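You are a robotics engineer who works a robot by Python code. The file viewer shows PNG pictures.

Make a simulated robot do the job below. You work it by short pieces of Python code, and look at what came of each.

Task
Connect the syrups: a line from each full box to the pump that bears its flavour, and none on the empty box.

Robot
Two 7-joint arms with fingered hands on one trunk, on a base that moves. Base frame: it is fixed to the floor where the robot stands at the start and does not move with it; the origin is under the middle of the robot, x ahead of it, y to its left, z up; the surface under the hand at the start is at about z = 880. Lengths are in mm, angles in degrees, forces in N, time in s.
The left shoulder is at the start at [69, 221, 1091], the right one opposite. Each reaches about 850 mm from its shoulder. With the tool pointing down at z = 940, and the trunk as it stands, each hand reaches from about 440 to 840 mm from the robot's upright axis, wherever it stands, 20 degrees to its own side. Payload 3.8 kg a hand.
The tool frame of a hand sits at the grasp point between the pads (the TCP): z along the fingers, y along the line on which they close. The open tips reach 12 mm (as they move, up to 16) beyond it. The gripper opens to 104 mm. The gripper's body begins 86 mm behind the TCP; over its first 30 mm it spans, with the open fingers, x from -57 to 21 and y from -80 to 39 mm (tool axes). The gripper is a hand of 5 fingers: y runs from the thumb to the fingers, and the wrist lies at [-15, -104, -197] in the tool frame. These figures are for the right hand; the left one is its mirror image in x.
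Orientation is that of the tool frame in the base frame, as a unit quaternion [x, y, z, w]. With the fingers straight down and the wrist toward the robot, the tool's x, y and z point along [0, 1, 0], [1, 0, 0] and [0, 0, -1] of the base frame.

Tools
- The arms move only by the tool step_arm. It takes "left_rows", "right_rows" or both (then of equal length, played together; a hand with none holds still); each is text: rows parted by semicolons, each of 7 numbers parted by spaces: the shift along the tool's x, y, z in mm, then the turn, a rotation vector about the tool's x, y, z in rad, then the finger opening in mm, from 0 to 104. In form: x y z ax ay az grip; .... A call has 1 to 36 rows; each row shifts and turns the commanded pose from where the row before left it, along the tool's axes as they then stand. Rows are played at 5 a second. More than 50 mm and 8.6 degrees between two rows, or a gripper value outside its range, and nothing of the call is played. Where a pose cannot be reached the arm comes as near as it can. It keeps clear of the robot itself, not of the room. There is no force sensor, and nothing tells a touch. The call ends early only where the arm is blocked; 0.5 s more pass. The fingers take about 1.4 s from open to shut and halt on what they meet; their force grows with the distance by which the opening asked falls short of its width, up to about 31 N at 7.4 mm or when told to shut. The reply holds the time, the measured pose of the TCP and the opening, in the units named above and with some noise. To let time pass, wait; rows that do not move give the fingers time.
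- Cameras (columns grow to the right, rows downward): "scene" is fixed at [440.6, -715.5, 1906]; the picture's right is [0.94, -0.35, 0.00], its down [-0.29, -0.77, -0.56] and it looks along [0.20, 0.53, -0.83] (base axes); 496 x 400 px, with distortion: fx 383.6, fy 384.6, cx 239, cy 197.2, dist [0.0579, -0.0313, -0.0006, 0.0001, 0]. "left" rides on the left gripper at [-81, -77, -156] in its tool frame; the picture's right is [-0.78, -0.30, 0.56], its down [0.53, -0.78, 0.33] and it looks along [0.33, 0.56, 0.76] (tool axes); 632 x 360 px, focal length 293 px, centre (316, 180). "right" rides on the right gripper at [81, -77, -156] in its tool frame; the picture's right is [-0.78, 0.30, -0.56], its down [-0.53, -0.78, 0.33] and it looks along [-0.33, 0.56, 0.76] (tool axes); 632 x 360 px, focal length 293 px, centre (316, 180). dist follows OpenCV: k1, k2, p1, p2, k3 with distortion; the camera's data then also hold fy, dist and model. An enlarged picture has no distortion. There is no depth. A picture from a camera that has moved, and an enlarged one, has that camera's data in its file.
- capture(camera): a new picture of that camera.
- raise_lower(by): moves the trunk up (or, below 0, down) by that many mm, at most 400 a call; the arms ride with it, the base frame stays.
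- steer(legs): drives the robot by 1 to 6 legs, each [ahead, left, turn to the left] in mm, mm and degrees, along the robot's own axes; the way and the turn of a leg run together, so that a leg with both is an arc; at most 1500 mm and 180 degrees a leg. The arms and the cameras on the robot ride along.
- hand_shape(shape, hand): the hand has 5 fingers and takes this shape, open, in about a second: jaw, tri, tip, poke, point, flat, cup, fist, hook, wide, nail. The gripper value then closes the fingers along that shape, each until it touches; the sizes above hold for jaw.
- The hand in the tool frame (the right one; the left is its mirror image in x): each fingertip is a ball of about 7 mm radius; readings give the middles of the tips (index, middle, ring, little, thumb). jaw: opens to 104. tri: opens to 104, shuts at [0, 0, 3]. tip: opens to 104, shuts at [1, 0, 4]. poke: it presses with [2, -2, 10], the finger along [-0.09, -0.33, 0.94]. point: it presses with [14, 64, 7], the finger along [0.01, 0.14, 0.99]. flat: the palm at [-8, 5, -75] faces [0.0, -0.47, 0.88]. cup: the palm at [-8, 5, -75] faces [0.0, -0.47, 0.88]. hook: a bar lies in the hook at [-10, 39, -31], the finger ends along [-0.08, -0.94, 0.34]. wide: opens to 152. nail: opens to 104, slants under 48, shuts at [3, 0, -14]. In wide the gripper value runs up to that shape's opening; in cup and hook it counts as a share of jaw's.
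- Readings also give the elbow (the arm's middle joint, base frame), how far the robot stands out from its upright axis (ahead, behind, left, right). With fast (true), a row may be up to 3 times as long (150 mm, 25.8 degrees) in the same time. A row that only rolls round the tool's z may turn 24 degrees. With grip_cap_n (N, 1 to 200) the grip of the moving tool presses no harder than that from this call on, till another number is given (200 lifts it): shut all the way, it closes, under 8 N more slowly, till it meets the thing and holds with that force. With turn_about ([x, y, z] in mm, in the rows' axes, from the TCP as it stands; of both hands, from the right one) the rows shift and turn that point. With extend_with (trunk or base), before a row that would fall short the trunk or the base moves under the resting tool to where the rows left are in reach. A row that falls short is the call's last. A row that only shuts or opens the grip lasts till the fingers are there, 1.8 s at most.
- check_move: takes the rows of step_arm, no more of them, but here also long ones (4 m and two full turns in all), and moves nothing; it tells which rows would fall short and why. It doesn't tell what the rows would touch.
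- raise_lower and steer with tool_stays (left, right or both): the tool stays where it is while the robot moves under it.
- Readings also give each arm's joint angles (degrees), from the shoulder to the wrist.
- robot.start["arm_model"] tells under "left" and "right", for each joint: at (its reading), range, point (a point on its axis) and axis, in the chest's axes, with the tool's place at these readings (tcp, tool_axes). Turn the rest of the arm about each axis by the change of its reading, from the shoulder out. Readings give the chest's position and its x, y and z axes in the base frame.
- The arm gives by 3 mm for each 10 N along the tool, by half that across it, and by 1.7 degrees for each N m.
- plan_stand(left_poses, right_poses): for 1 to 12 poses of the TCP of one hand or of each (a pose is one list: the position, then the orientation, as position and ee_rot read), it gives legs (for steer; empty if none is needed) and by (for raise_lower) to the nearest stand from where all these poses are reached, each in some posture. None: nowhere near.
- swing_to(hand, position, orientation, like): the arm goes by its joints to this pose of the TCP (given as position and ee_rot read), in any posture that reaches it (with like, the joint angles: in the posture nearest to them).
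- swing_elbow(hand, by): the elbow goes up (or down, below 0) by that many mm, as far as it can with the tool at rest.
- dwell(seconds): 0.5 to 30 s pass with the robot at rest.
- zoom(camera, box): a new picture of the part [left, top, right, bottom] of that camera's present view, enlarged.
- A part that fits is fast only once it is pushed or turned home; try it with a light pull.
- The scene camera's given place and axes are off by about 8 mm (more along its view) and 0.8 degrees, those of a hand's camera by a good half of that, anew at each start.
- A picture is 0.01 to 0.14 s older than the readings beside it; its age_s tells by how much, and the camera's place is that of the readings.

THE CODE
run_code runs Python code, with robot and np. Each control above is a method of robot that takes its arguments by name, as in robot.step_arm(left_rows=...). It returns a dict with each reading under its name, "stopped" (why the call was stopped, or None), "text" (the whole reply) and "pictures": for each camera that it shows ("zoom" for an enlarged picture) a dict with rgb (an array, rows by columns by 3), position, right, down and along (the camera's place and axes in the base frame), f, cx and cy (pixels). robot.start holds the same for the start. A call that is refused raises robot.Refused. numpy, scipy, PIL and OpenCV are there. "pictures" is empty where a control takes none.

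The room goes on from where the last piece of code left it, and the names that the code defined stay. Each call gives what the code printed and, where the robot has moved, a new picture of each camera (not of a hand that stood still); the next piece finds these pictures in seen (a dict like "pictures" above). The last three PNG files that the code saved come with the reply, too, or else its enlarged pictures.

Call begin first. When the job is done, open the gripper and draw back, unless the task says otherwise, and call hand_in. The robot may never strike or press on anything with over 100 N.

Request:
begin()

```text
The code runs in /workdir/runs/start0.
time_s: 0.0
left_position: [498.2, 193.8, 1308.3]
left_ee_rot: [0.708, 0.707, 0.0, 0.0]
left_width: 103.8
left_shape: jaw
left_fingertips: [[-6.6, 58.1, 3.0], [11.3, 58.9, 3.9], [28.1, 60.2, -0.1], [43.2, 56.8, -19.6], [-0.4, -59.0, 1.8]]
left_joint angles: [135.9, 35.1, -61.6, 75.7, 80.3, -115.2, 37.8]
left_elbow: [271.3, 366.5, 1246.9]
right_position: [480.1, -250.5, 1275.7]
right_ee_rot: [0.707, 0.707, 0.0, -0.001]
right_width: 103.7
right_shape: jaw
right_fingertips: [[5.5, 57.4, 2.8], [-10.9, 59.4, 3.3], [-28.2, 59.5, 0.2], [-43.3, 56.3, -19.3], [0.0, -58.7, 2.8]]
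right_joint angles: [130.9, 47.2, -58.5, 86.8, -97.5, 115.2, -143.6]
right_elbow: [249.8, -419.8, 1212.3]
trunk travel left (down, up): [-175.0, 281.0]
robot x, y, heading: [-1.2, 1.1, -0.0]
stands out: [574.0, 316.0, 446.0, 496.0]
chest position: [30.4, -0.4, 1099.9]
chest axes: [[0.9785, 0.0, -0.2062], [0.0, 1.0, 0.0], [0.2062, 0.0, 0.9785]]
at 0 s; pictures: scene, right, left
```

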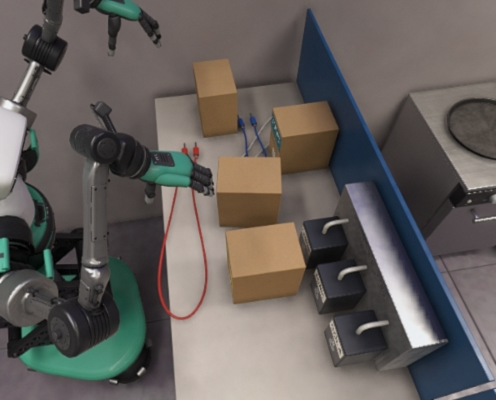

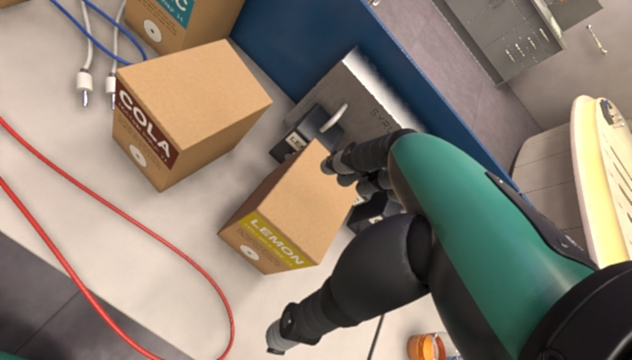

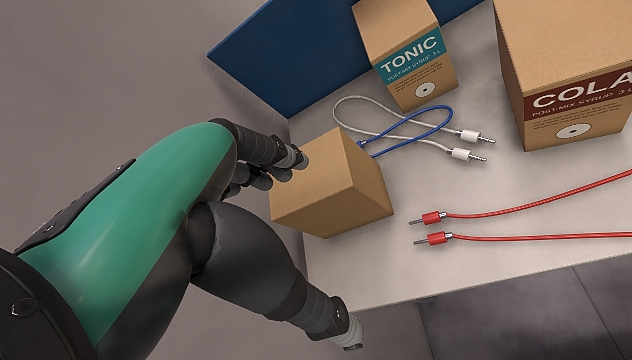

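```python
import numpy as np, json
from PIL import Image
print({k:(v if k not in('pictures','text') else '...') for k,v in robot.start.items()})
for c,p in robot.start['pictures'].items():
    print(c,{k:v for k,v in p.items() if k!='rgb'})
r=robot.zoom(camera='scene',box=[150,40,350,200])
Image.fromarray(r['pictures']['zoom']['rgb']).save('a.png')
r=robot.zoom(camera='scene',box=[270,170,470,390])
Image.fromarray(r['pictures']['zoom']['rgb']).save('b.png')
r=robot.zoom(camera='left',box=[316,0,632,260])
Image.fromarray(r['pictures']['zoom']['rgb']).save('c.png')
print({k:v for k,v in r['pictures']['zoom'].items() if k!='rgb'}, r['pictures']['zoom']['rgb'].shape)
```

```text
{'stopped': None, 'text': '...', 'time_s': 0.0, 'left_position': [498.2, 193.8, 1308.3], 'left_ee_rot': [0.708, 0.707, 0.0, 0.0], 'left_width': 103.8, 'left_shape': 'jaw', 'left_fingertips': [[-6.6, 58.1, 3.0], [11.3, 58.9, 3.9], [28.1, 60.2, -0.1], [43.2, 56.8, -19.6], [-0.4, -59.0, 1.8]], 'left_joint angles': [135.9, 35.1, -61.6, 75.7, 80.3, -115.2, 37.8], 'left_elbow': [271.3, 366.5, 1246.9], 'right_position': [480.1, -250.5, 1275.7], 'right_ee_rot': [0.707, 0.707, 0.0, -0.001], 'right_width': 103.7, 'right_shape': 'jaw', 'right_fingertips': [[5.5, 57.4, 2.8], [-10.9, 59.4, 3.3], [-28.2, 59.5, 0.2], [-43.3, 56.3, -19.3], [0.0, -58.7, 2.8]], 'right_joint angles': [130.9, 47.2, -58.5, 86.8, -97.5, 115.2, -143.6], 'right_elbow': [249.8, -419.8, 1212.3], 'trunk travel left (down, up)': [-175.0, 281.0], 'robot x, y, heading': [-1.2, 1.1, -0.0], 'stands out': [574.0, 316.0, 446.0, 496.0], 'chest position': [30.4, -0.4, 1099.9], 'chest axes': [[0.9785, 0.0, -0.2062], [0.0, 1.0, 0.0], [0.2062, 0.0, 0.9785]], 'pictures': '...', 'arm_model': {'left': {'at': [135.94, 35.09, -61.56, 75.65, 80.33, -115.17, 37.81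], 'range': [[-66.0, 170.0], [-23.0, 147.0], [-147.0, 147.0], [2.0, 144.0], [-164.0, 164.0], [-115.0, 115.0], [-172.0, 172.0]], 'point': [[39.6, 152.1, 0.2], [39.6, 221.1, 0.2], [89.5, 271.5, 51.7], [206.0, 367.7, 192.5], [238.0, 331.2, 290.2], [271.4, 207.5, 472.7], [312.8, 207.5, 436.6]], 'axis': [[0.0, -1.0, 0.0], [-0.7188, 0.0, 0.6952], [-0.5689, -0.5748, -0.5882], [0.8224, -0.3897, -0.4146], [-0.1498, 0.5546, -0.8185], [-0.403, -0.7902, -0.4617], [-0.7534, 0.0001, 0.6575]], 'slides': [False, False, False, False, False, False, False], 'tcp': [414.2, 192.5, 301.2], 'tool_axes': [[-0.0001, 1.0, -0.0002], [0.9785, 0.0002, 0.206], [0.206, -0.0002, -0.9785]]}, 'right': {'at': [130.88, 47.25, -58.46, 86.83, -97.51, 115.16, -143.61], 'range': [[-66.0, 170.0], [-23.0, 147.0], [-147.0, 147.0], [2.0, 144.0], [-164.0, 164.0], [-115.0, 115.0], [-172.0, 172.0]], 'point': [[39.6, -152.1, 0.2], [39.6, -221.1, 0.2], [84.6, -285.4, 39.1], [193.3, -418.4, 153.8], [224.9, -384.7, 252.6], [260.4, -264.9, 437.3], [301.8, -264.9, 401.2]], 'axis': [[0.0, -1.0, 0.0], [0.6547, 0.0, -0.7559], [0.5131, -0.7343, 0.4444], [-0.8483, -0.355, 0.3928], [0.1589, 0.537, 0.8285], [-0.3899, 0.805, -0.4471], [0.7534, -0.0003, -0.6575]], 'slides': [False, False, False, False, False, False, False], 'tcp': [403.2, -250.0, 265.8], 'tool_axes': [[0.0002, 1.0, -0.0002], [0.9786, -0.0002, 0.206], [0.206, -0.0002, -0.9786]]}}}
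scene {'position': array([ 440.6, -715.5, 1906. ]), 'right': array([ 0.9359, -0.3522,  0.    ]), 'down': array([-0.2914, -0.7744, -0.5615]), 'along': array([ 0.1978,  0.5255, -0.8275]), 'f': 383.6, 'cx': 239.0, 'cy': 197.2, 'fy': 384.6, 'dist': array([ 0.0579, -0.0313, -0.0006,  0.0001,  0.    ]), 'model': 'radial', 'age_s': 0.102}
right {'position': array([ 402.9, -168.7, 1431.1]), 'right': array([ 0.2954, -0.7764,  0.5568]), 'down': array([-0.7772, -0.5343, -0.3326]), 'along': array([ 0.5557, -0.3345, -0.7612]), 'f': 292.8, 'cx': 316.0, 'cy': 180.0, 'age_s': 0.118}
left {'position': array([ 420.6,  110.2, 1464.4]), 'right': array([-0.2958, -0.7771, -0.5556]), 'down': array([-0.7768,  0.5341, -0.3336]), 'along': array([ 0.556 ,  0.3329, -0.7617]), 'f': 292.8, 'cx': 316.0, 'cy': 180.0, 'age_s': 0.117}
{'position': array([ 420.6,  110.2, 1464.4]), 'right': array([-0.2958, -0.7771, -0.5556]), 'down': array([-0.7768,  0.5341, -0.3336]), 'along': array([ 0.556 ,  0.3329, -0.7617]), 'f': 405.4, 'cx': 194.5, 'cy': 249.2, 'age_s': 0.117} (360, 632, 3)
at 0 s; pictures: a.png, b.png, c.png
```

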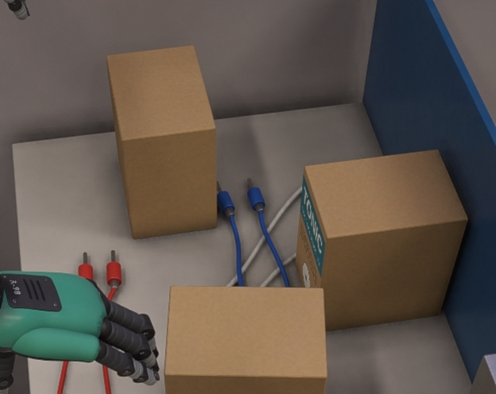

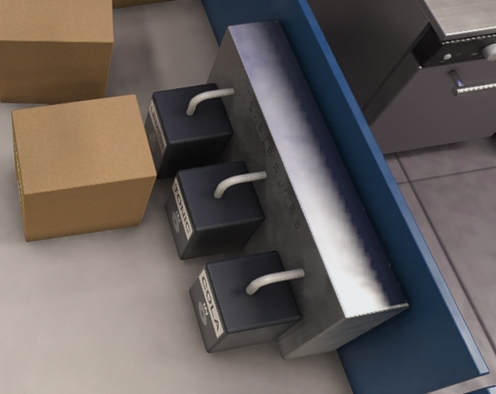

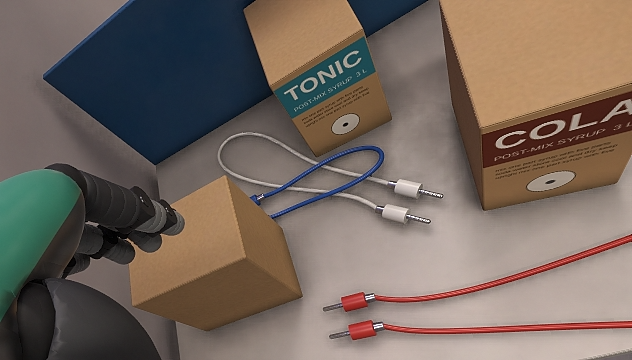

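```python
import cv2
from scipy.spatial.transform import Rotation as Rot
np.set_printoptions(precision=1,suppress=True,linewidth=160)
def ray(p,u,v):
    if 'dist' in p and p.get('dist') is not None and np.any(p['dist']):
        K=np.array([[p['f'],0,p['cx']],[0,p.get('fy',p['f']),p['cy']],[0,0,1.]])
        x,y=cv2.undistortPoints(np.array([[[u,v]]],float),K,np.array(p['dist'],float))[0,0]
    else:
        x=(u-p['cx'])/p['f']; y=(v-p['cy'])/p.get('fy',p['f'])
    d=np.array(p['along'])+x*np.array(p['right'])+y*np.array(p['down'])
    return np.array(p['position'],float),d/np.linalg.norm(d)
def onz(p,u,v,z):
    o,d=ray(p,u,v); return o+d*(z-o[2])/d[2]
def onplane(p,u,v,p0,n):
    o,d=ray(p,u,v); n=np.array(n,float); return o+d*((np.array(p0)-o)@n)/(d@n)
def proj(p,P):
    d=np.array(P,float)-p['position']
    x=d@p['right']/(d@p['along']); y=d@p['down']/(d@p['along'])
    if 'dist' in p and p.get('dist') is not None:
        k1,k2,p1,p2,k3=p['dist']; r2=x*x+y*y; s=1+k1*r2+k2*r2*r2+k3*r2**3
        x,y=x*s+2*p1*x*y+p2*(r2+2*x*x), y*s+p1*(r2+2*y*y)+2*p2*x*y
    return np.array([p['cx']+p['f']*x,p['cy']+p.get('fy',p['f'])*y])
def tri(obs):
    A=np.zeros((3,3));b=np.zeros(3);rs=[]
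    for p,u,v in obs:
        o,d=ray(p,u,v); M=np.eye(3)-np.outer(d,d); A+=M;b+=M@o;rs.append((o,M))
    X=np.linalg.solve(A,b)
    return X,[round(float(np.linalg.norm(M@(X-o))),1) for o,M in rs]
S0=robot.start['pictures']
sc=S0['scene'];L0=S0['left'];R0=S0['right']
for n,(u,v) in dict(tableNL=(155,98),tableNR=(176,399),tableFL=(296,81),b4a=(203,137),b4b=(237,133),colaA=(220,227),colaB=(277,224),lemA=(233,303),lemB=(297,294),tonA=(282,172),tonB=(329,168),red1=(185,151),red2=(196,151),redloop=(180,318),blue1=(241,122),blue2=(253,120),pumpC=(335,366),pumpT=(319,314),rackA=(380,371),rackB=(407,363)).items():
    print(n,onz(sc,u,v,880))
print('tri red', tri([(sc,185.3,151),(L0,436,238)]), tri([(sc,196,150.5),(L0,431,218)]))
print('cola top near-left',tri([(sc,219,156),(L0,523,92),(R0,118,70)]))
print('cola top near-right',tri([(sc,217,193),(R0,179,152)]))
print('cola bot near-right',tri([(sc,220,227),(R0,160,192)]))
print('cola port',tri([(L0,573,131),(R0,138,156)]))
print('tonic port',tri([(L0,425,90),(R0,152,30)]))
print('white',tri([(L0,469,136),(R0,113,85)]),tri([(L0,461,154),(R0,85,82)]))
```

```text
tableNL [543.9 486.  880. ]
tableNR [ 344.5 -548.9  880. ]
tableFL [1099.8  383.6  880. ]
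b4a [656.5 226.8 880. ]
b4b [778.2 202.  880. ]
colaA [ 592.4 -146.6  880. ]
colaB [ 760.4 -198.5  880. ]
lemA [ 548.6 -382.3  880. ]
lemB [ 722.1 -420.5  880. ]
tonA [858.  -19.1 880. ]
tonB [1013.9  -59.8  880. ]
red1 [577.2 185.8 880. ]
red2 [613.4 172.3 880. ]
redloop [ 403.5 -370.2  880. ]
blue1 [811.4 248.7 880. ]
blue2 [857.  242.5 880. ]
pumpC [ 730.6 -617.4  880. ]
pumpT [ 753.2 -490.2  880. ]
rackA [ 828.  -664.9  880. ]
rackB [ 900.1 -672.   880. ]
tri red (array([575.2, 176. , 890. ]), [1.7, 1.7]) (array([611.4, 164.8, 890.8]), [0.8, 0.8])
cola top near-left (array([ 636.9,  -30.2, 1068.4]), [1.1, 1.8, 2.5])
cola top near-right (array([ 593.8, -137.5, 1048.5]), [0.7, 0.7])
cola bot near-right (array([ 595.1, -138.8,  866.7]), [0.8, 0.8])
cola port (array([608.7, -84.6, 933.3]), [1.5, 1.5])
tonic port (array([837.2,  36.8, 935.6]), [1.2, 1.2])
white (array([711.6,  23.9, 900.3]), [0.6, 0.6]) (array([688.4,  54.5, 899. ]), [0.7, 0.7])
at 0 s; pictures: none, as the robot has not moved
```

```python
def Z(cam,box,fn=None):
    r=robot.zoom(camera=cam,box=[float(x) for x in box]); p=r['pictures']['zoom']
    if fn: Image.fromarray(p['rgb']).save(fn)
    return p
za=Z('left',[400,195,506,255],'a.png')
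zb=Z('left',[400,70,540,170],'b.png')
zc=Z('right',[200,80,420,280],'c.png')
```

```text
at 0 s; pictures: a.png, b.png, c.png
```

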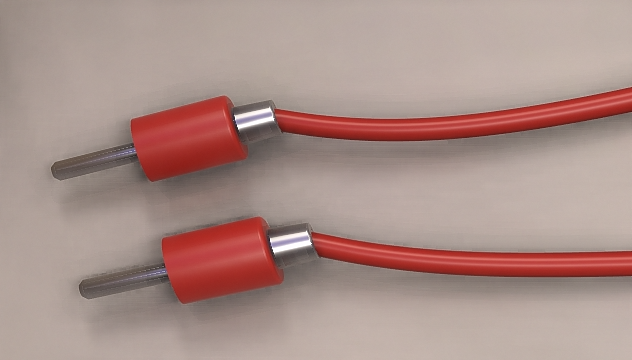

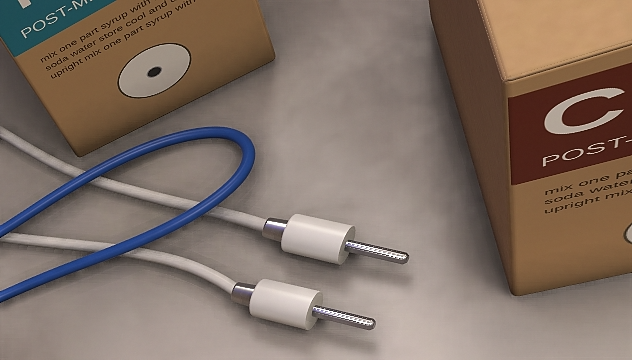

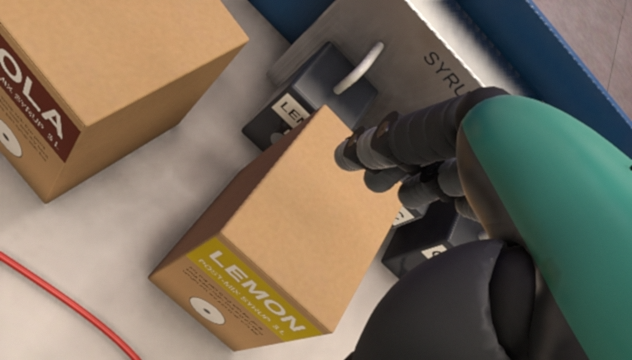

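```python
for n,(u,v) in dict(w1=(110,226),w2=(160,217),w3=(380,150)).items(): print(n,onz(sc,u,v,0))
print('L wall',onz(L0,420,305,0),onz(L0,435,358,0))
print('L table',onz(L0,288,120,880),onz(L0,308,315,880),onz(L0,632,262,880),onz(L0,400,301,880))
print('panel top',tri([(sc,308,9),(L0,207,55)]),'panel bot',tri([(sc,296,81),(L0,288,120)]))
print('b4 top',tri([(sc,193,62),(L0,270,217)]),tri([(sc,197,97),(L0,352,185)]),tri([(sc,237,91),(L0,338,127)]))
print('b4 bot',tri([(sc,203,137),(L0,394,213)]))
za=Z('scene',[0,0,496,400],'a.png')
im=Image.fromarray(sc['rgb']).resize((1240,1000),Image.LANCZOS);im.save('a.png')
im=Image.fromarray(L0['rgb']).resize((1264,720),Image.LANCZOS);im.save('b.png')
im=Image.fromarray(R0['rgb']).resize((1264,720),Image.LANCZOS);im.save('c.png')
```

```text
w1 [140.9 568.3   0. ]
w2 [419.6 526.6   0. ]
w3 [1882.9  517.9    0. ]
L wall [579.2 489.    0. ] [375.8 530.7   0. ]
L table [1099.3  382.   880. ] [554.3 499.9 880. ] [428.3 -32.9 880. ] [503.4 292.7 880. ]
panel top (array([1099.3,  377.4, 1181.7]), [2.3, 2.3]) panel bot (array([1098.7,  381.9,  881. ]), [0.5, 0.5])
b4 top (array([ 690.8,  390.8, 1075.1]), [3.5, 3.5]) (array([ 654. ,  224. , 1071.7]), [4.1, 4.1]) (array([ 780.1,  205. , 1068.6]), [0.2, 0.2])
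b4 bot (array([657.2, 223.5, 884.8]), [1.8, 1.8])
at 0 s; pictures: a.png, b.png, c.png
```

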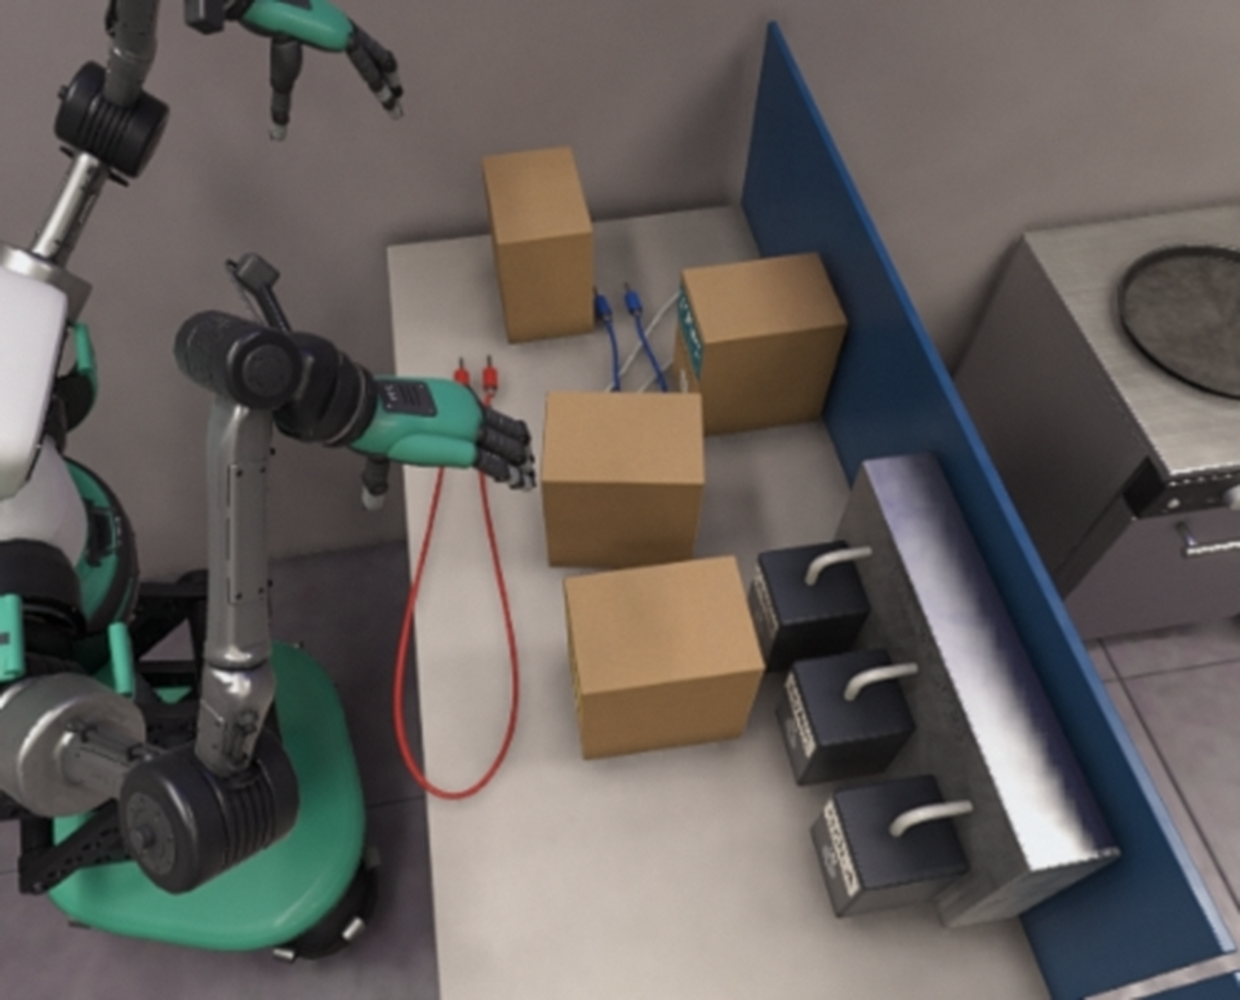

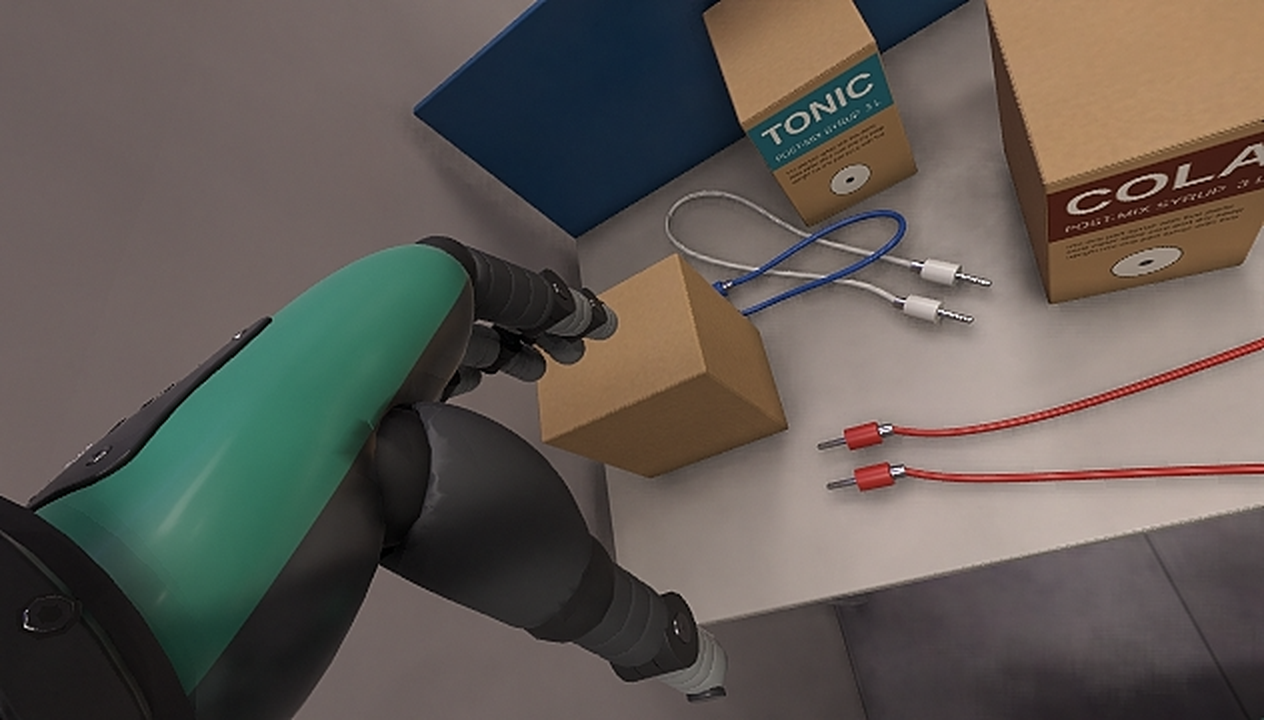

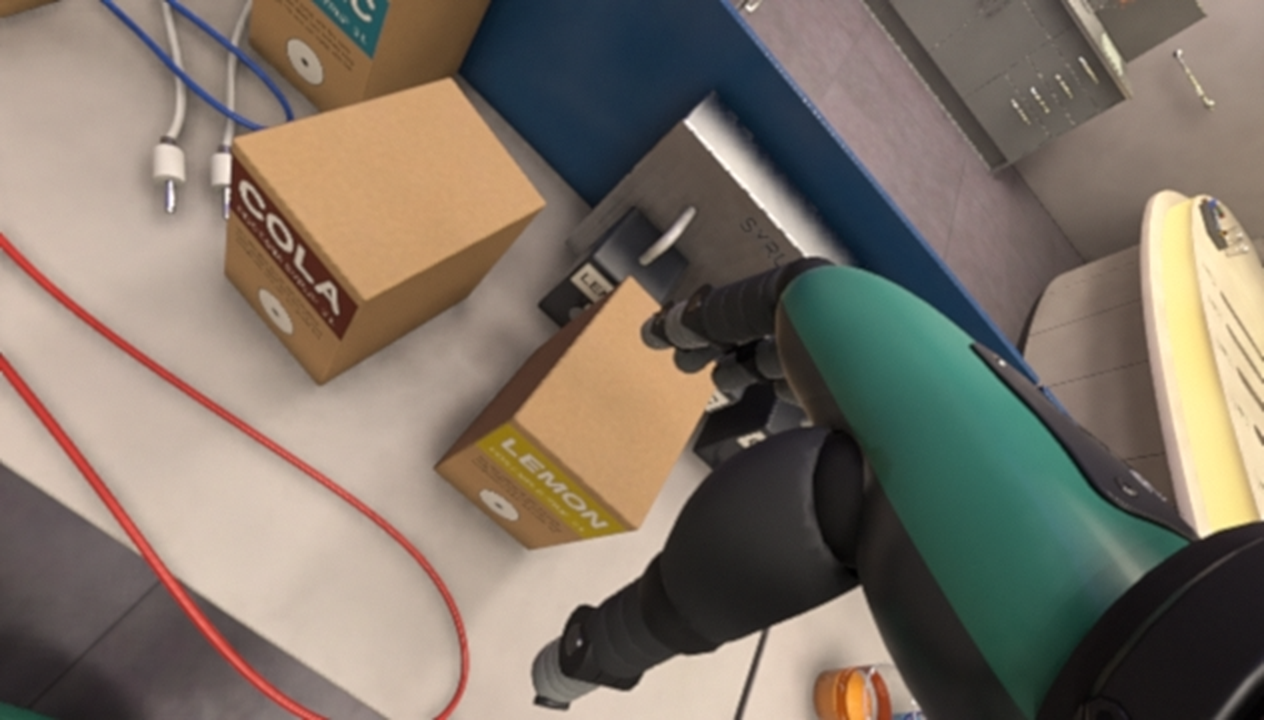

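```python
ST=dict(robot.start)
def upd(r):
    global ST
    for k,v in r.items():
        if k not in('pictures','text'): ST[k]=v
    return r
def pose(h): return np.array(ST[h+'_position'],float),Rot.from_quat(ST[h+'_ee_rot']).as_matrix()
RD=np.array([[0,1,0],[1,0,0],[0,0,-1.]]).T
def Rz(a): return Rot.from_euler('z',a,degrees=True).as_matrix()
def Ry(a): return Rot.from_euler('y',a,degrees=True).as_matrix()
def Rx(a): return Rot.from_euler('x',a,degrees=True).as_matrix()
def Q(R): return [float(x) for x in Rot.from_matrix(R).as_quat()]
GRIP={'left':104,'right':104}
def mkrows(p0,R0,wps,step=30,astep=6):
    rows=[];p=np.array(p0,float);R=R0
    for (p1,R1,g) in wps:
        p1=np.array(p1,float)
        rv=Rot.from_matrix(R.T@R1).as_rotvec()
        n=int(max(1,np.ceil(np.linalg.norm(p1-p)/step-1e-6),np.ceil(np.degrees(np.linalg.norm(rv))/astep-1e-6)))
        dp=(p1-p)/n; dR=Rot.from_rotvec(rv/n).as_matrix()
        for i in range(n):
            rows.append(list(R.T@dp)+list(rv/n)+[g]); R=R@dR
        p=p1;R=R1
    return rows
def fmt(rows): return '; '.join(' '.join(('%.3f'%x if i<3 or i==6 else '%.5f'%x) for i,x in enumerate(r)) for r in rows)
def show(h):
    p,R=pose(h)
    print(h,'p',p,'x',np.round(R[:,0],2).tolist(),'y',np.round(R[:,1],2).tolist(),'z',np.round(R[:,2],2).tolist(),'w',ST[h+'_width'],'elb',ST[h+'_elbow'],'q',ST[h+'_joint angles'],'t',ST['time_s'])
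def check(h,wps):
    p,R=pose(h)
    wps=[(w[0],w[1] if len(w)>1 and w[1] is not None else R,GRIP[h]) for w in wps]
    r=robot.check_move(**{h+'_rows':fmt(mkrows(p,R,wps,step=100,astep=20))}); return r['text']
def path(h,wps,step=30,astep=6,verbose=True,**kw):
    p,R=pose(h); W=[];Rl=R
    for w in wps:
        Rl=w[1] if len(w)>1 and w[1] is not None else Rl
        if len(w)>2 and w[2] is not None: GRIP[h]=w[2]
        W.append((w[0],Rl,GRIP[h]))
    rows=mkrows(p,R,W,step,astep)
    for i in range(0,len(rows),36):
        r=upd(robot.step_arm(**{h+'_rows':fmt(rows[i:i+36])},**kw))
        if r['stopped']: print('STOPPED',r['stopped']);break
    p,R=pose(h)
    e=p-np.array(W[-1][0]);ea=np.degrees(Rot.from_matrix(R.T@W[-1][1]).magnitude())
    if verbose or np.linalg.norm(e)>4: print('err',e,round(ea,1)); show(h)
    return r
def go(h,p,R=None,g=None,**kw): return path(h,[(p,R,g)],**kw)
def cap(cam,fn=None,s=2):
    p=robot.capture(camera=cam)['pictures'][cam]
    if fn: Image.fromarray(p['rgb']).resize((p['rgb'].shape[1]*s,p['rgb'].shape[0]*s),Image.LANCZOS).save(fn)
    return p
print(check('right',[([470,-560,1200],RD)]))
print(check('right',[([520,-600,1150],Ry(-20)@RD)]))
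```

```text
right hand would fall short: row 3, 4 (row 3: joint 7 at its end (1 is at the shoulder); short by 18.0 mm and 0.0 degrees; another posture of the arm reaches the last pose; with extend_with the robot looks for a place from which the rows are in reach)
right fingertips at the last pose, as now bent (base frame): [[527.0, -554.0, 1198.0], [528.0, -571.0, 1197.0], [528.0, -588.0, 1201.0], [526.0, -603.0, 1220.0], [410.0, -560.0, 1199.0]]
right hand would fall short: row 3, 4 (row 3: joint 7 at its end (1 is at the shoulder); short by 33.0 mm and 2.0 degrees; another posture of the arm reaches the last pose; with extend_with the robot looks for a place from which the rows are in reach)
right fingertips at the last pose, as now bent (base frame): [[575.0, -594.0, 1168.0], [576.0, -611.0, 1168.0], [575.0, -628.0, 1171.0], [566.0, -643.0, 1189.0], [465.0, -600.0, 1129.0]]
at 0 s; pictures: scene
```

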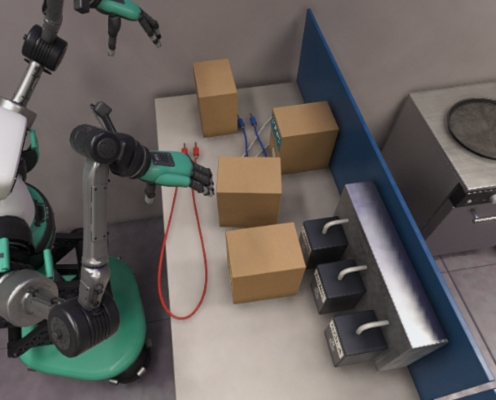

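```python
from scipy.optimize import least_squares
AM=robot.start['arm_model']
def chest(): return np.array(ST['chest position'],float),np.array(ST['chest axes'],float).T
def fk(h,q,ch=None):
    m=AM[h]; R=np.eye(3);t=np.zeros(3);pts=[]
    for i in range(7):
        a=np.array(m['axis'][i]);a=a/np.linalg.norm(a);p=np.array(m['point'][i])
        pts.append(R@p+t)
        Ri=Rot.from_rotvec(a*np.radians(q[i]-m['at'][i])).as_matrix()
        t=R@(p-Ri@p)+t;R=R@Ri
    P=R@np.array(m['tcp'])+t;T=R@np.array(m['tool_axes']).T
    c,C=ch if ch is not None else chest()
    return C@P+c,C@T,np.array([C@x+c for x in pts])
for h in('left','right'):
    P,T,pts=fk(h,ST[h+'_joint angles']);print(P,T,pts)
def ik(h,p,R,q0,ch=None,w=0.02):
    rg=np.array(AM[h]['range'],float);q0=np.clip(np.array(q0,float),rg[:,0]+1,rg[:,1]-1)
    def f(q):
        P,T,_=fk(h,q,ch)
        return np.r_[P-p,200*Rot.from_matrix(R.T@T).as_rotvec(),w*(q-q0)]
    s=least_squares(f,q0,bounds=(rg[:,0],rg[:,1]),max_nfev=60)
    return s.x,np.linalg.norm(s.fun[:6])
def iks(h,p,R,n=12,ch=None,seed=0):
    rg=np.array(AM[h]['range'],float);rs=np.random.RandomState(seed);out=[]
    for i in range(n):
        q,e=ik(h,np.array(p,float),R,rg[:,0]+(rg[:,1]-rg[:,0])*(0.15+0.7*rs.rand(7)),ch,w=0.005)
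        if e<2: out.append((min((q-rg[:,0]).min(),(rg[:,1]-q).min()),q,fk(h,q,ch)[2][3]))
    out.sort(key=lambda x:-x[0]);return out
import time
t=time.time()
for o in iks('right',[480,-560,1200],RD): print(round(o[0]),o[1],o[2])
print(time.time()-t)
```

```text
[ 497.9  192.2 1308.7] [[-0.  1. -0.]
 [ 1.  0.  0.]
 [ 0. -0. -1.]] [[  69.2  151.7 1091.9]
 [  69.2  220.7 1091.9]
 [ 128.7  271.1 1132. ]
 [ 271.8  367.3 1245.6]
 [ 323.3  330.7 1334.5]
 [ 393.7  206.9 1506.1]
 [ 426.8  207.  1462.2]]
[ 479.7 -250.2 1276.8] [[ 0.  1. -0.]
 [ 1. -0. -0.]
 [-0. -0. -1.]] [[  69.2 -152.5 1091.9]
 [  69.2 -221.5 1091.9]
 [ 121.3 -285.7 1120.8]
 [ 251.4 -418.6 1210.7]
 [ 302.7 -384.9 1300.8]
 [ 375.6 -265.  1474.1]
 [ 408.6 -265.  1430.2]]
30 [  3.7 114.4  32.9  63.5 111.9 -84.8 -11.9] [ 112.9 -480.7 1222.5]
30 [  7.5 117.5  24.4  63.5 117.4 -82.  -13.2] [ 107.1 -475.  1235. ]
29 [  8.3 118.3  22.3  63.5 118.9 -81.3 -13.5] [ 105.8 -473.3 1238.2]
10 [ 11.7 137.4  -9.8  63.5 -27.3  69.3 153.7] [  99.  -422.9 1303.4]
4 [166.3  10.4 117.7  63.5  50.2  76.5 117.9] [ 203.7 -299.8 1340.8]
1 [ 123.4   12.7   56.3   63.5  -57.3 -113.9  -64.4] [ 323.3 -309.6 1209.4]
0 [122.2  13.4  54.5  63.5 125.2 115.  116.4] [ 324.4 -312.8 1204.6]
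0 [ 122.2   13.5   54.4   63.5  -54.7 -115.   -63.6] [ 324.4 -313.  1204.4]
0 [ 104.3   60.4  -19.4   63.5   54.7 -115.   -15.4] [ 220.6 -470.6 1126.1]
0.8619189262390137
at 0 s; pictures: none, as the robot has not moved
```

```python
def best(h,p,R,q0,ch=None,wm=0.03):
    # IK with preference for mid-range joints, staying in the branch of q0
    rg=np.array(AM[h]['range'],float);mid=rg.mean(1);hw=(rg[:,1]-rg[:,0])/2
    q0=np.clip(np.array(q0,float),rg[:,0]+1,rg[:,1]-1)
    def f(q):
        P,T,_=fk(h,q,ch)
        return np.r_[P-p,200*Rot.from_matrix(R.T@T).as_rotvec(),2*((q-mid)/hw)**3,0.003*(q-q0)]
    s=least_squares(f,q0,bounds=(rg[:,0],rg[:,1]),max_nfev=80)
    return s.x,np.linalg.norm(s.fun[:6]),fk(h,s.x,ch)[2][3]
Rt=Ry(-15)@RD;pt=np.array([500,-600,1180.])
q,e,el=best('right',pt,Rt,[60,50,-20,70,70,-90,0]);print(q,e,el)
try:
    r=upd(robot.swing_to(hand='right',position=pt.tolist(),orientation=Q(Rt),like=q.tolist()));print(r['text'])
except robot.Refused as ex: print(ex)
```

```text
[107.6  81.1 -47.   69.3  85.  -85.  -14.1] 0.010879223866825733 [ 133.3 -506.7 1118.7]
time_s: 4.7
left_position: [498.0, 193.9, 1308.5]
left_ee_rot: [0.708, 0.707, 0.0, 0.0]
left_width: 103.8
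left_shape: jaw
left_fingertips: [[-6.6, 58.1, 3.0], [11.3, 58.9, 3.9], [28.1, 60.2, -0.1], [43.2, 56.8, -19.6], [-0.4, -59.0, 1.8]]
left_joint angles: [134.8, 35.7, -61.6, 76.7, 80.4, -114.7, 38.2]
left_elbow: [270.0, 370.1, 1246.1]
right_position: [500.0, -600.1, 1179.9]
right_ee_rot: [0.703, 0.699, 0.091, 0.092]
right_width: 103.7
right_shape: jaw
right_fingertips: [[5.5, 57.4, 2.8], [-10.9, 59.4, 3.3], [-27.4, 60.5, 0.0], [-43.3, 56.3, -19.3], [0.0, -58.7, 2.8]]
right_joint angles: [97.8, 80.2, -36.2, 70.0, 82.7, -85.9, -14.0]
right_elbow: [132.3, -506.2, 1114.8]
trunk travel left (down, up): [-175.0, 281.0]
robot x, y, heading: [-1.2, 1.1, -0.0]
stands out: [574.0, 316.0, 448.0, 662.0]
chest position: [28.2, -1.0, 1105.1]
chest axes: [[0.9799, 0.0, -0.1993], [0.0, 1.0, 0.0001], [0.1993, -0.0001, 0.9799]]
at 5 s; pictures: scene, right
```

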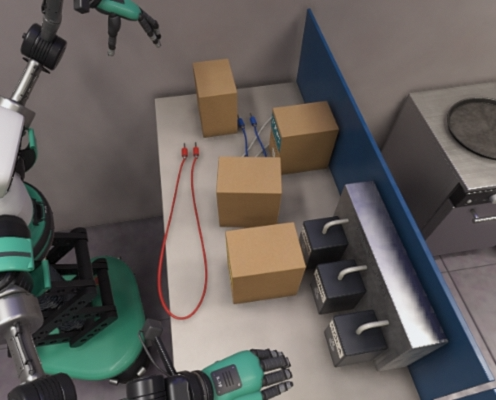

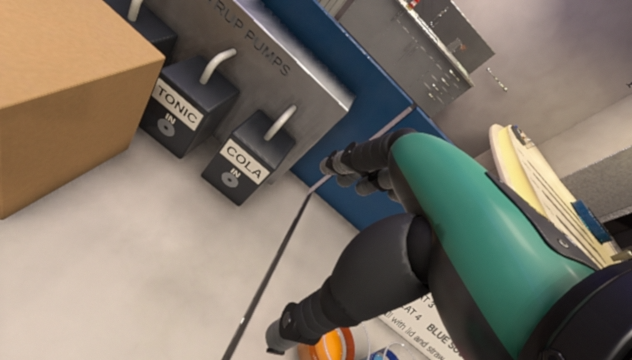

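```python
R1=seen['right'];sc1=seen['scene']
za=Z('right',[90,30,330,220],'a.png')
zb=Z('scene',[285,205,395,375],'b.png')
zc=Z('right',[280,270,460,360],'c.png')
print(tri([(R1,229.5,178),(sc1,332,346)]),tri([(R1,165.5,126),(sc1,317.5,297)]))
```

```text
(array([ 737.2, -575. ,  917.2]), [4.0, 4.0]) (array([ 760.2, -449.1,  917.8]), [8.1, 8.1])
at 5 s; pictures: a.png, b.png, c.png
```

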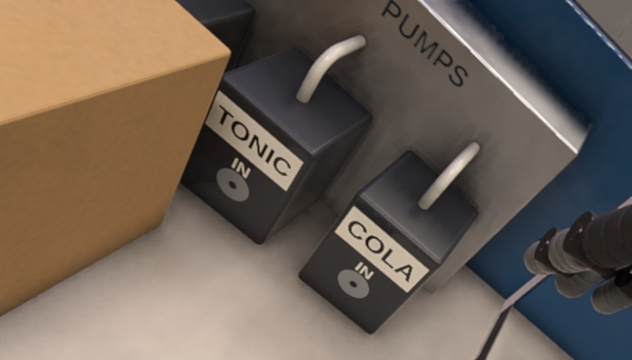

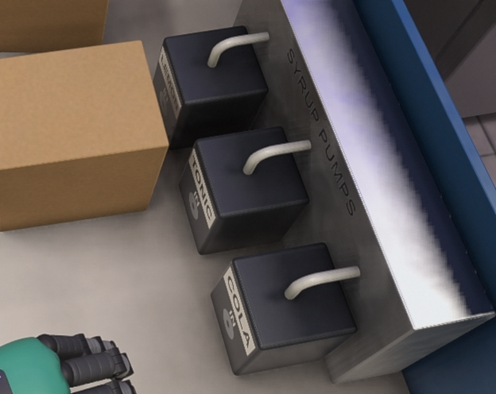

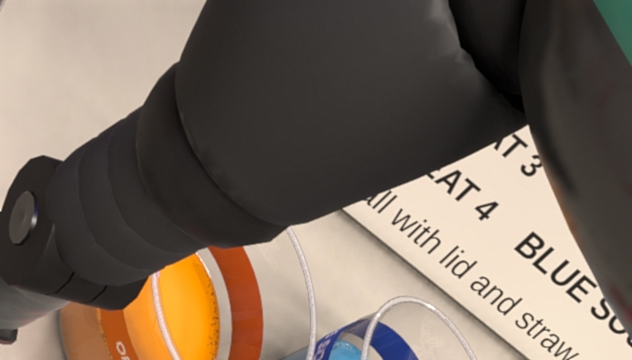

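```python
print('colaIN',tri([(za,353,284),(zb,228,325)]))
print('tonicIN',tri([(za,232,184),(zb,194,207)]))
print('cola pump top NR',tri([(za,441,262),(zb,256,349)]),'NL',tri([(za,360,192),(zb,232,260)]),'botNR',tri([(za,372,333),(zb,235,374)]))
print('tonic pump top NR',tri([(za,312,156),(zb,221,216)]),'botNR',tri([(za,262,243),(zb,200,253)]))
print('lemon box top FR',tri([(za,230,50),(zb,168,146)]),'botFR',tri([(za,161,224),(zb,146,211)]))
print('lemon box top FL',onz(zb,142,41,1070),onz(R0,315,139,1070))
for n,(u,v) in dict(NL=(566,577),NR=(583,696),FR=(765,666),FL=(736,560)).items(): print('lemon',n,onz(sc,u/2.5,v/2.5,1070))
for n,(u,v) in dict(NL=(547,393),NR=(544,481),FR=(704,485),FL=(700,394)).items(): print('cola',n,onz(sc,u/2.5,v/2.5,1070))
for n,(u,v) in dict(NL=(682,270),NR=(704,343),FR=(846,322),FL=(818,254)).items(): print('tonic',n,onz(sc,u/2.5,v/2.5,1070))
for n,(u,v) in dict(NL=(484,157),NR=(498,243),FR=(592,232),FL=(569,149)).items(): print('b4',n,onz(sc,u/2.5,v/2.5,1070))
print('lemon pump top',onz(zb,164,38,985),onz(zb,186,104,985), 'tonic pump top',onz(zb,194,137,985),onz(zb,221,216,985))
print('cups',onz(R1,325,345,950),onz(R1,385,358,950))
```

```text
colaIN (array([ 736.6, -574.7,  915.4]), [1.5, 1.5])
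tonicIN (array([ 761.7, -445.1,  916.1]), [3.1, 3.1])
cola pump top NR (array([ 723.2, -616.1, 1009.5]), [2.0, 2.0]) NL (array([ 742.8, -533.1, 1006.7]), [2.0, 2.0]) botNR (array([ 730.8, -617.4,  876.2]), [0.4, 0.4])
tonic pump top NR (array([ 756.5, -487.4,  998.5]), [1.6, 1.6]) botNR (array([ 754.9, -488.6,  878.4]), [0.7, 0.7])
lemon box top FR (array([ 717.2, -419.3, 1065.8]), [3.4, 3.4]) botFR (array([ 720.3, -418.2,  872.4]), [2.7, 2.7])
lemon box top FL [ 743.2 -305.3 1070. ] [ 737.3 -298.2 1070. ]
lemon NL [ 575.7 -267.8 1070. ]
lemon NR [ 548.7 -390.5 1070. ]
lemon FR [ 718.4 -422.5 1070. ]
lemon FL [ 742.1 -309.5 1070. ]
cola NL [ 635.   -36.7 1070. ]
cola NR [ 592.7 -150.2 1070. ]
cola FR [ 749.5 -214.8 1070. ]
cola FL [ 796.4  -99.2 1070. ]
tonic NL [ 856.7   91.4 1070. ]
tonic NR [ 832.4  -29.9 1070. ]
tonic FR [1003.7  -59.2 1070. ]
tonic FL [1027.4   56.6 1070. ]
b4 NL [ 690.2  388.1 1070. ]
b4 NR [ 656.9  218.6 1070. ]
b4 FR [ 776.1  196.  1070. ]
b4 FL [ 804.8  363.8 1070. ]
lemon pump top [ 800.1 -269.   985. ] [ 785.3 -355.9  985. ] tonic pump top [ 775.3 -395.3  985. ] [ 760.7 -485.6  985. ]
cups [ 534.8 -793.8  950. ] [ 554.7 -917.4  950. ]
at 5 s; pictures: none, as the robot has not moved
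```

```python
TH=-10.9
U=Rz(TH)@np.array([1,0,0.]);V=Rz(TH)@np.array([0,1,0.]);ZZ=np.array([0,0,1.])
RT=Rz(TH)
def W(u,v,z): return RT@np.array([u,v,z],float)
def T(p): return RT.T@np.array(p,float)
Rup=np.array([[0,-1,0],[0,0,-1],[1,0,0.]]).T   # palm up, z forward
for pitch in (20,35):
  for (u,v,z) in [(620,300,1250),(660,440,1160),(660,470,1150)]:
    R=RT@Ry(pitch)@Rup;p=W(u,v,z)
    q,e,el=best('left',p,R,[110,30,-50,70,80,-90,-140])
    pts=fk('left',q)[2]
    print(pitch,(u,v,z),q,round(e,1),'elb',T(el),'j6',T(pts[5]),'cam',T(p+R@np.array([-81,-77,-156])))
print(T(ST['left_elbow']))
```

```text
20 (620, 300, 1250) [ 131.9   32.1  -81.4   66.7   90.3  -92.7 -154.5] 0.0 elb [ 220.2  399.2 1234.3] j6 [ 470.3  285.  1415.5] cam [ 499.7  381.  1375.7]
20 (660, 440, 1160) [ 123.    41.   -85.5   58.6   89.7  -81.5 -172. ] 1.8 elb [ 210.3  437.2 1187.5] j6 [ 509.3  423.3 1324.8] cam [ 539.7  521.  1285.7]
20 (660, 470, 1150) [ 122.9   43.8  -87.8   59.5   90.   -78.7 -172. ] 10.9 elb [ 201.1  446.8 1183.1] j6 [ 504.6  443.9 1310.9] cam [ 539.7  551.  1275.7]
35 (620, 300, 1250) [ 135.8   15.1  -87.    35.5   96.8 -106.1 -168.2] 0.1 elb [ 249.1  320.7 1262.2] j6 [ 518.2  285.  1448.6] cam [ 536.4  381.  1402.6]
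35 (660, 440, 1160) [ 125.1   31.4  -87.1   45.4   90.   -93.3 -172. ] 26.0 elb [ 237.8  399.  1205. ] j6 [ 535.6  404.8 1345.4] cam [ 576.4  521.  1312.6]
35 (660, 470, 1150) [ 124.7   34.6  -88.8   47.2   90.   -90.8 -172. ] 34.2 elb [ 229.4  412.3 1199.3] j6 [ 530.5  426.5 1331.9] cam [ 576.4  551.  1302.6]
[ 195.1  414.5 1246.1]
at 5 s; pictures: none, as the robot has not moved
```

```python
for pitch in (10,20):
  for (u,v,z) in [(600,280,1280),(640,440,1160),(640,470,1150)]:
    R=RT@Ry(pitch)@Rup;p=W(u,v,z)
    q,e,el=best('left',p,R,[110,30,-50,70,-90,90,20])
    pts=fk('left',q)[2]
    print(pitch,(u,v,z),q,round(e,1),'elb',T(el),'j6',T(pts[5]),'cam',T(p+R@np.array([-81,-77,-156])))
```

```text
10 (600, 280, 1280) [133.6  37.8 -80.3  80.2 -93.1  86.9  33.5] 0.0 elb [ 199.1  421.1 1233.8] j6 [ 423.9  265.  1417.1] cam [ 459.7  361.  1382.9]
10 (640, 440, 1160) [116.1  52.8 -77.4  77.5 -97.2  73.9  14.7] 0.0 elb [ 171.7  476.2 1154. ] j6 [ 463.9  425.  1297.1] cam [ 499.7  521.  1262.9]
10 (640, 470, 1150) [114.4  54.3 -76.6  74.6 -96.3  72.7  10. ] 0.0 elb [ 166.6  480.5 1147.6] j6 [ 463.9  455.  1287.1] cam [ 499.7  551.  1252.9]
20 (600, 280, 1280) [138.6  30.5 -86.1  66.4 -84.1  93.7  27.4] 0.0 elb [ 208.6  389.5 1259.7] j6 [ 450.4  265.  1445.5] cam [ 479.7  361.  1405.7]
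20 (640, 440, 1160) [122.6  45.3 -83.8  65.1 -90.8  83.    9.9] 0.0 elb [ 195.1  451.9 1182.2] j6 [ 490.4  425.  1325.6] cam [ 519.7  521.  1285.7]
20 (640, 470, 1150) [121.2  46.5 -83.2  62.  -90.8  82.1   5.4] 0.0 elb [ 192.1  456.4 1175.9] j6 [ 490.4  455.  1315.6] cam [ 519.7  551.  1275.7]
at 5 s; pictures: none, as the robot has not moved
```

```python
def swing(h,p,R,q0):
    q,e,el=best(h,np.array(p,float),R,q0);print('plan',q,round(e,1),T(el))
    try:
        r=upd(robot.swing_to(hand=h,position=[float(x) for x in p],orientation=Q(R),like=q.tolist()))
        if r['stopped']:print('STOPPED',r['stopped'])
        show(h);return r
    except robot.Refused as ex: print('REFUSED',ex)
R=RT@Ry(20)@Rup
swing('left',W(600,280,1280),R,[138,30,-86,66,-84,93,27])
print(ST['stands out'],T(ST['left_elbow']))
```

```text
plan [138.8  30.5 -86.5  66.4 -83.8  93.5  27.4] 0.0 [ 208.1  389.4 1260.4]
left p [ 641.6  162.2 1278.9] x [-0.19, -0.98, 0.0] y [-0.34, 0.06, -0.94] z [0.92, -0.18, -0.35] w 103.9 elb [278.1, 341.5, 1255.4] q [137.4, 30.4, -84.5, 66.3, -85.3, 94.5, 27.5] t 9.6
[673.0, 316.0, 413.0, 662.0] [ 208.5  387.9 1255.4]
at 10 s; pictures: scene, left
```

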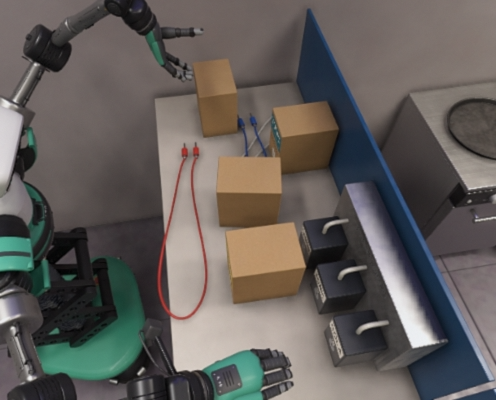

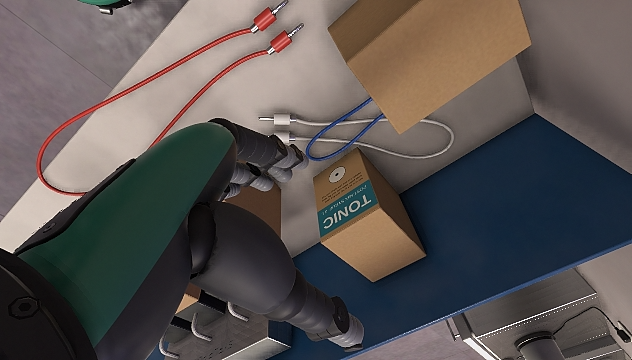

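```python
L1=seen['left']
go('left',W(590,425,1200),R)
print(ST['stands out'],T(ST['left_elbow']))
```

```text
err [ 2.7 -2.1  3. ] 0.1
left p [ 662.4  303.7 1203. ] x [-0.19, -0.98, 0.0] y [-0.33, 0.06, -0.94] z [0.92, -0.18, -0.34] w 103.9 elb [252.7, 423.6, 1194.6] q [130.5, 49.5, -84.8, 73.9, -87.7, 88.8, 15.1] t 11.3
[694.0, 316.0, 489.0, 663.0] [ 168.   463.7 1194.6]
at 11 s; pictures: scene, left
```

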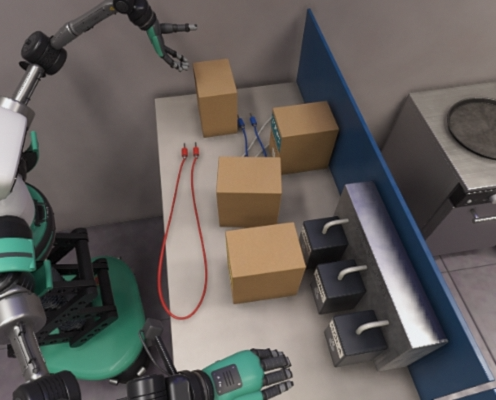

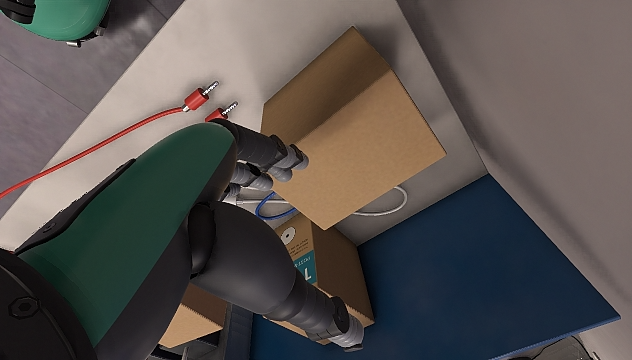

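```python
L2=seen['left']
print('cam',T(L2['position']))
X,e=tri([(L2,490,173),(L1,534,112),(L0,288,120)]);print('panel foot',T(X),e)
X,e=tri([(L2,621,318),(L0,207,55)]);print('panel top',T(X),e)
X,e=tri([(L2,445,154),(L1,531,44)]);print('b4 top far-left',T(X),e)
X,e=tri([(L2,325,231),(L1,400,134)]);print('b4 top far-right',T(X),e)
print('b4 top near-left',T(onz(L2,392,69,1070)),'bottom',T(onz(L2,353,26,880)))
print('table end',T(onz(L2,400,5,880)),T(onz(L2,440,85,880)))
```

```text
cam [ 473.7  503.6 1329.1]
panel foot [1012.   588.6  873.8] [2.8, 4.3, 2.2]
panel top [1019.2  586.7 1179.3] [0.7, 0.7]
b4 top far-left [ 714.7  521.3 1074. ] [0.2, 0.2]
b4 top far-right [ 716.4  351.5 1076.3] [0.9, 0.9]
b4 top near-left [ 596.8  521.9 1070. ] bottom [598.3 522.2 880. ]
table end [618.5 586.8 880. ] [761.8 583.6 880. ]
at 11 s; pictures: none, as the robot has not moved
```

```python
go('left',W(610,464,1170),R,step=10)
print(ST['stands out'],T(ST['left_elbow']))
L3=cap('left');print(T(L3['position']))
cs=[proj(L3,W(u,521,z)) for u in(597,716) for z in(880,1072)];print(cs)
cs=np.array(cs);a=cs.min(0)-8;b=cs.max(0)+8
z3=Z('left',[max(a[0],0),max(a[1],0),b[0],b[1]],'a.png')
```

```text
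err [-0.1  0.8 -1.4] 0.1
left p [ 686.6  341.1 1168.6] x [-0.19, -0.98, 0.0] y [-0.33, 0.06, -0.94] z [0.92, -0.18, -0.34] w 103.9 elb [255.8, 429.8, 1178.7] q [126.4, 51.1, -85.4, 69.5, -88.5, 84.7, 8.7] t 13.0
[718.0, 316.0, 492.0, 662.0] [ 169.9  470.4 1178.7]
[ 489.7  545.6 1293.5]
[array([324.8,  44. ]), array([351.1, 104.2]), array([371.9, 107.6]), array([416.1, 186.9])]
at 13 s; pictures: scene, left, a.png
```

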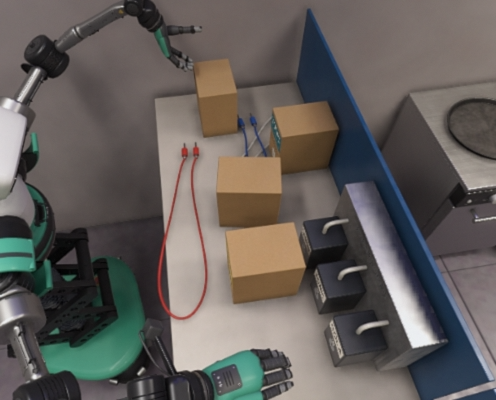

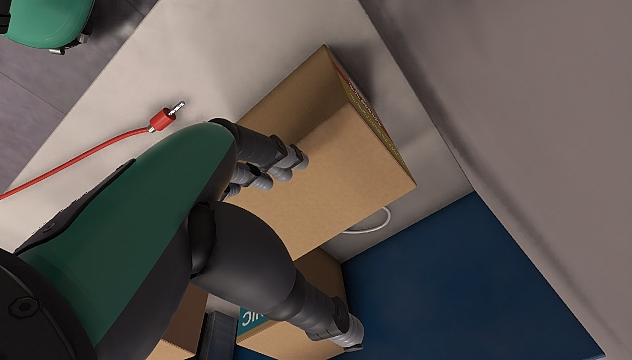

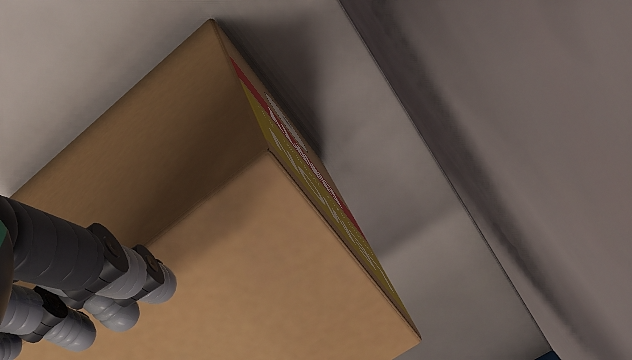

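```python
z4=Z('left',[320,78,425,138],'b.png');z5=Z('left',[340,115,445,175]);z6=Z('left',[300,40,405,100])
def projN(p,P):
    d=P-p['position'];w=d@p['along']
    return (p['cx']+p['f']*(d@p['right'])/w).astype(np.float32),(p['cy']+p.get('fy',p['f'])*(d@p['down'])/w).astype(np.float32)
# face corners from the zoomed picture
A=onz(z3,268,149,1072);B=onz(z3,421,341,1072);print(T(A),T(B))
s,t=np.meshgrid(np.linspace(1.05,-0.05,520),np.linspace(1080,875,800))
P=A[None,None]+s[...,None]*(B-A);P[...,2]=t
out=np.zeros(P.shape,np.uint8)
for z in(z3,z6,z5,z4):
    mx,my=projN(z,P);im=cv2.remap(z['rgb'],mx,my,cv2.INTER_CUBIC);m=(mx>1)&(mx<630)&(my>1)&(my<358);out[m]=im[m]
Image.fromarray(np.clip(out*1.6,0,255).astype(np.uint8)).save('a.png')
```

```text
[ 594.4  521.1 1072. ] [ 716.   521.8 1072. ]
at 13 s; pictures: b.png, a.png
```

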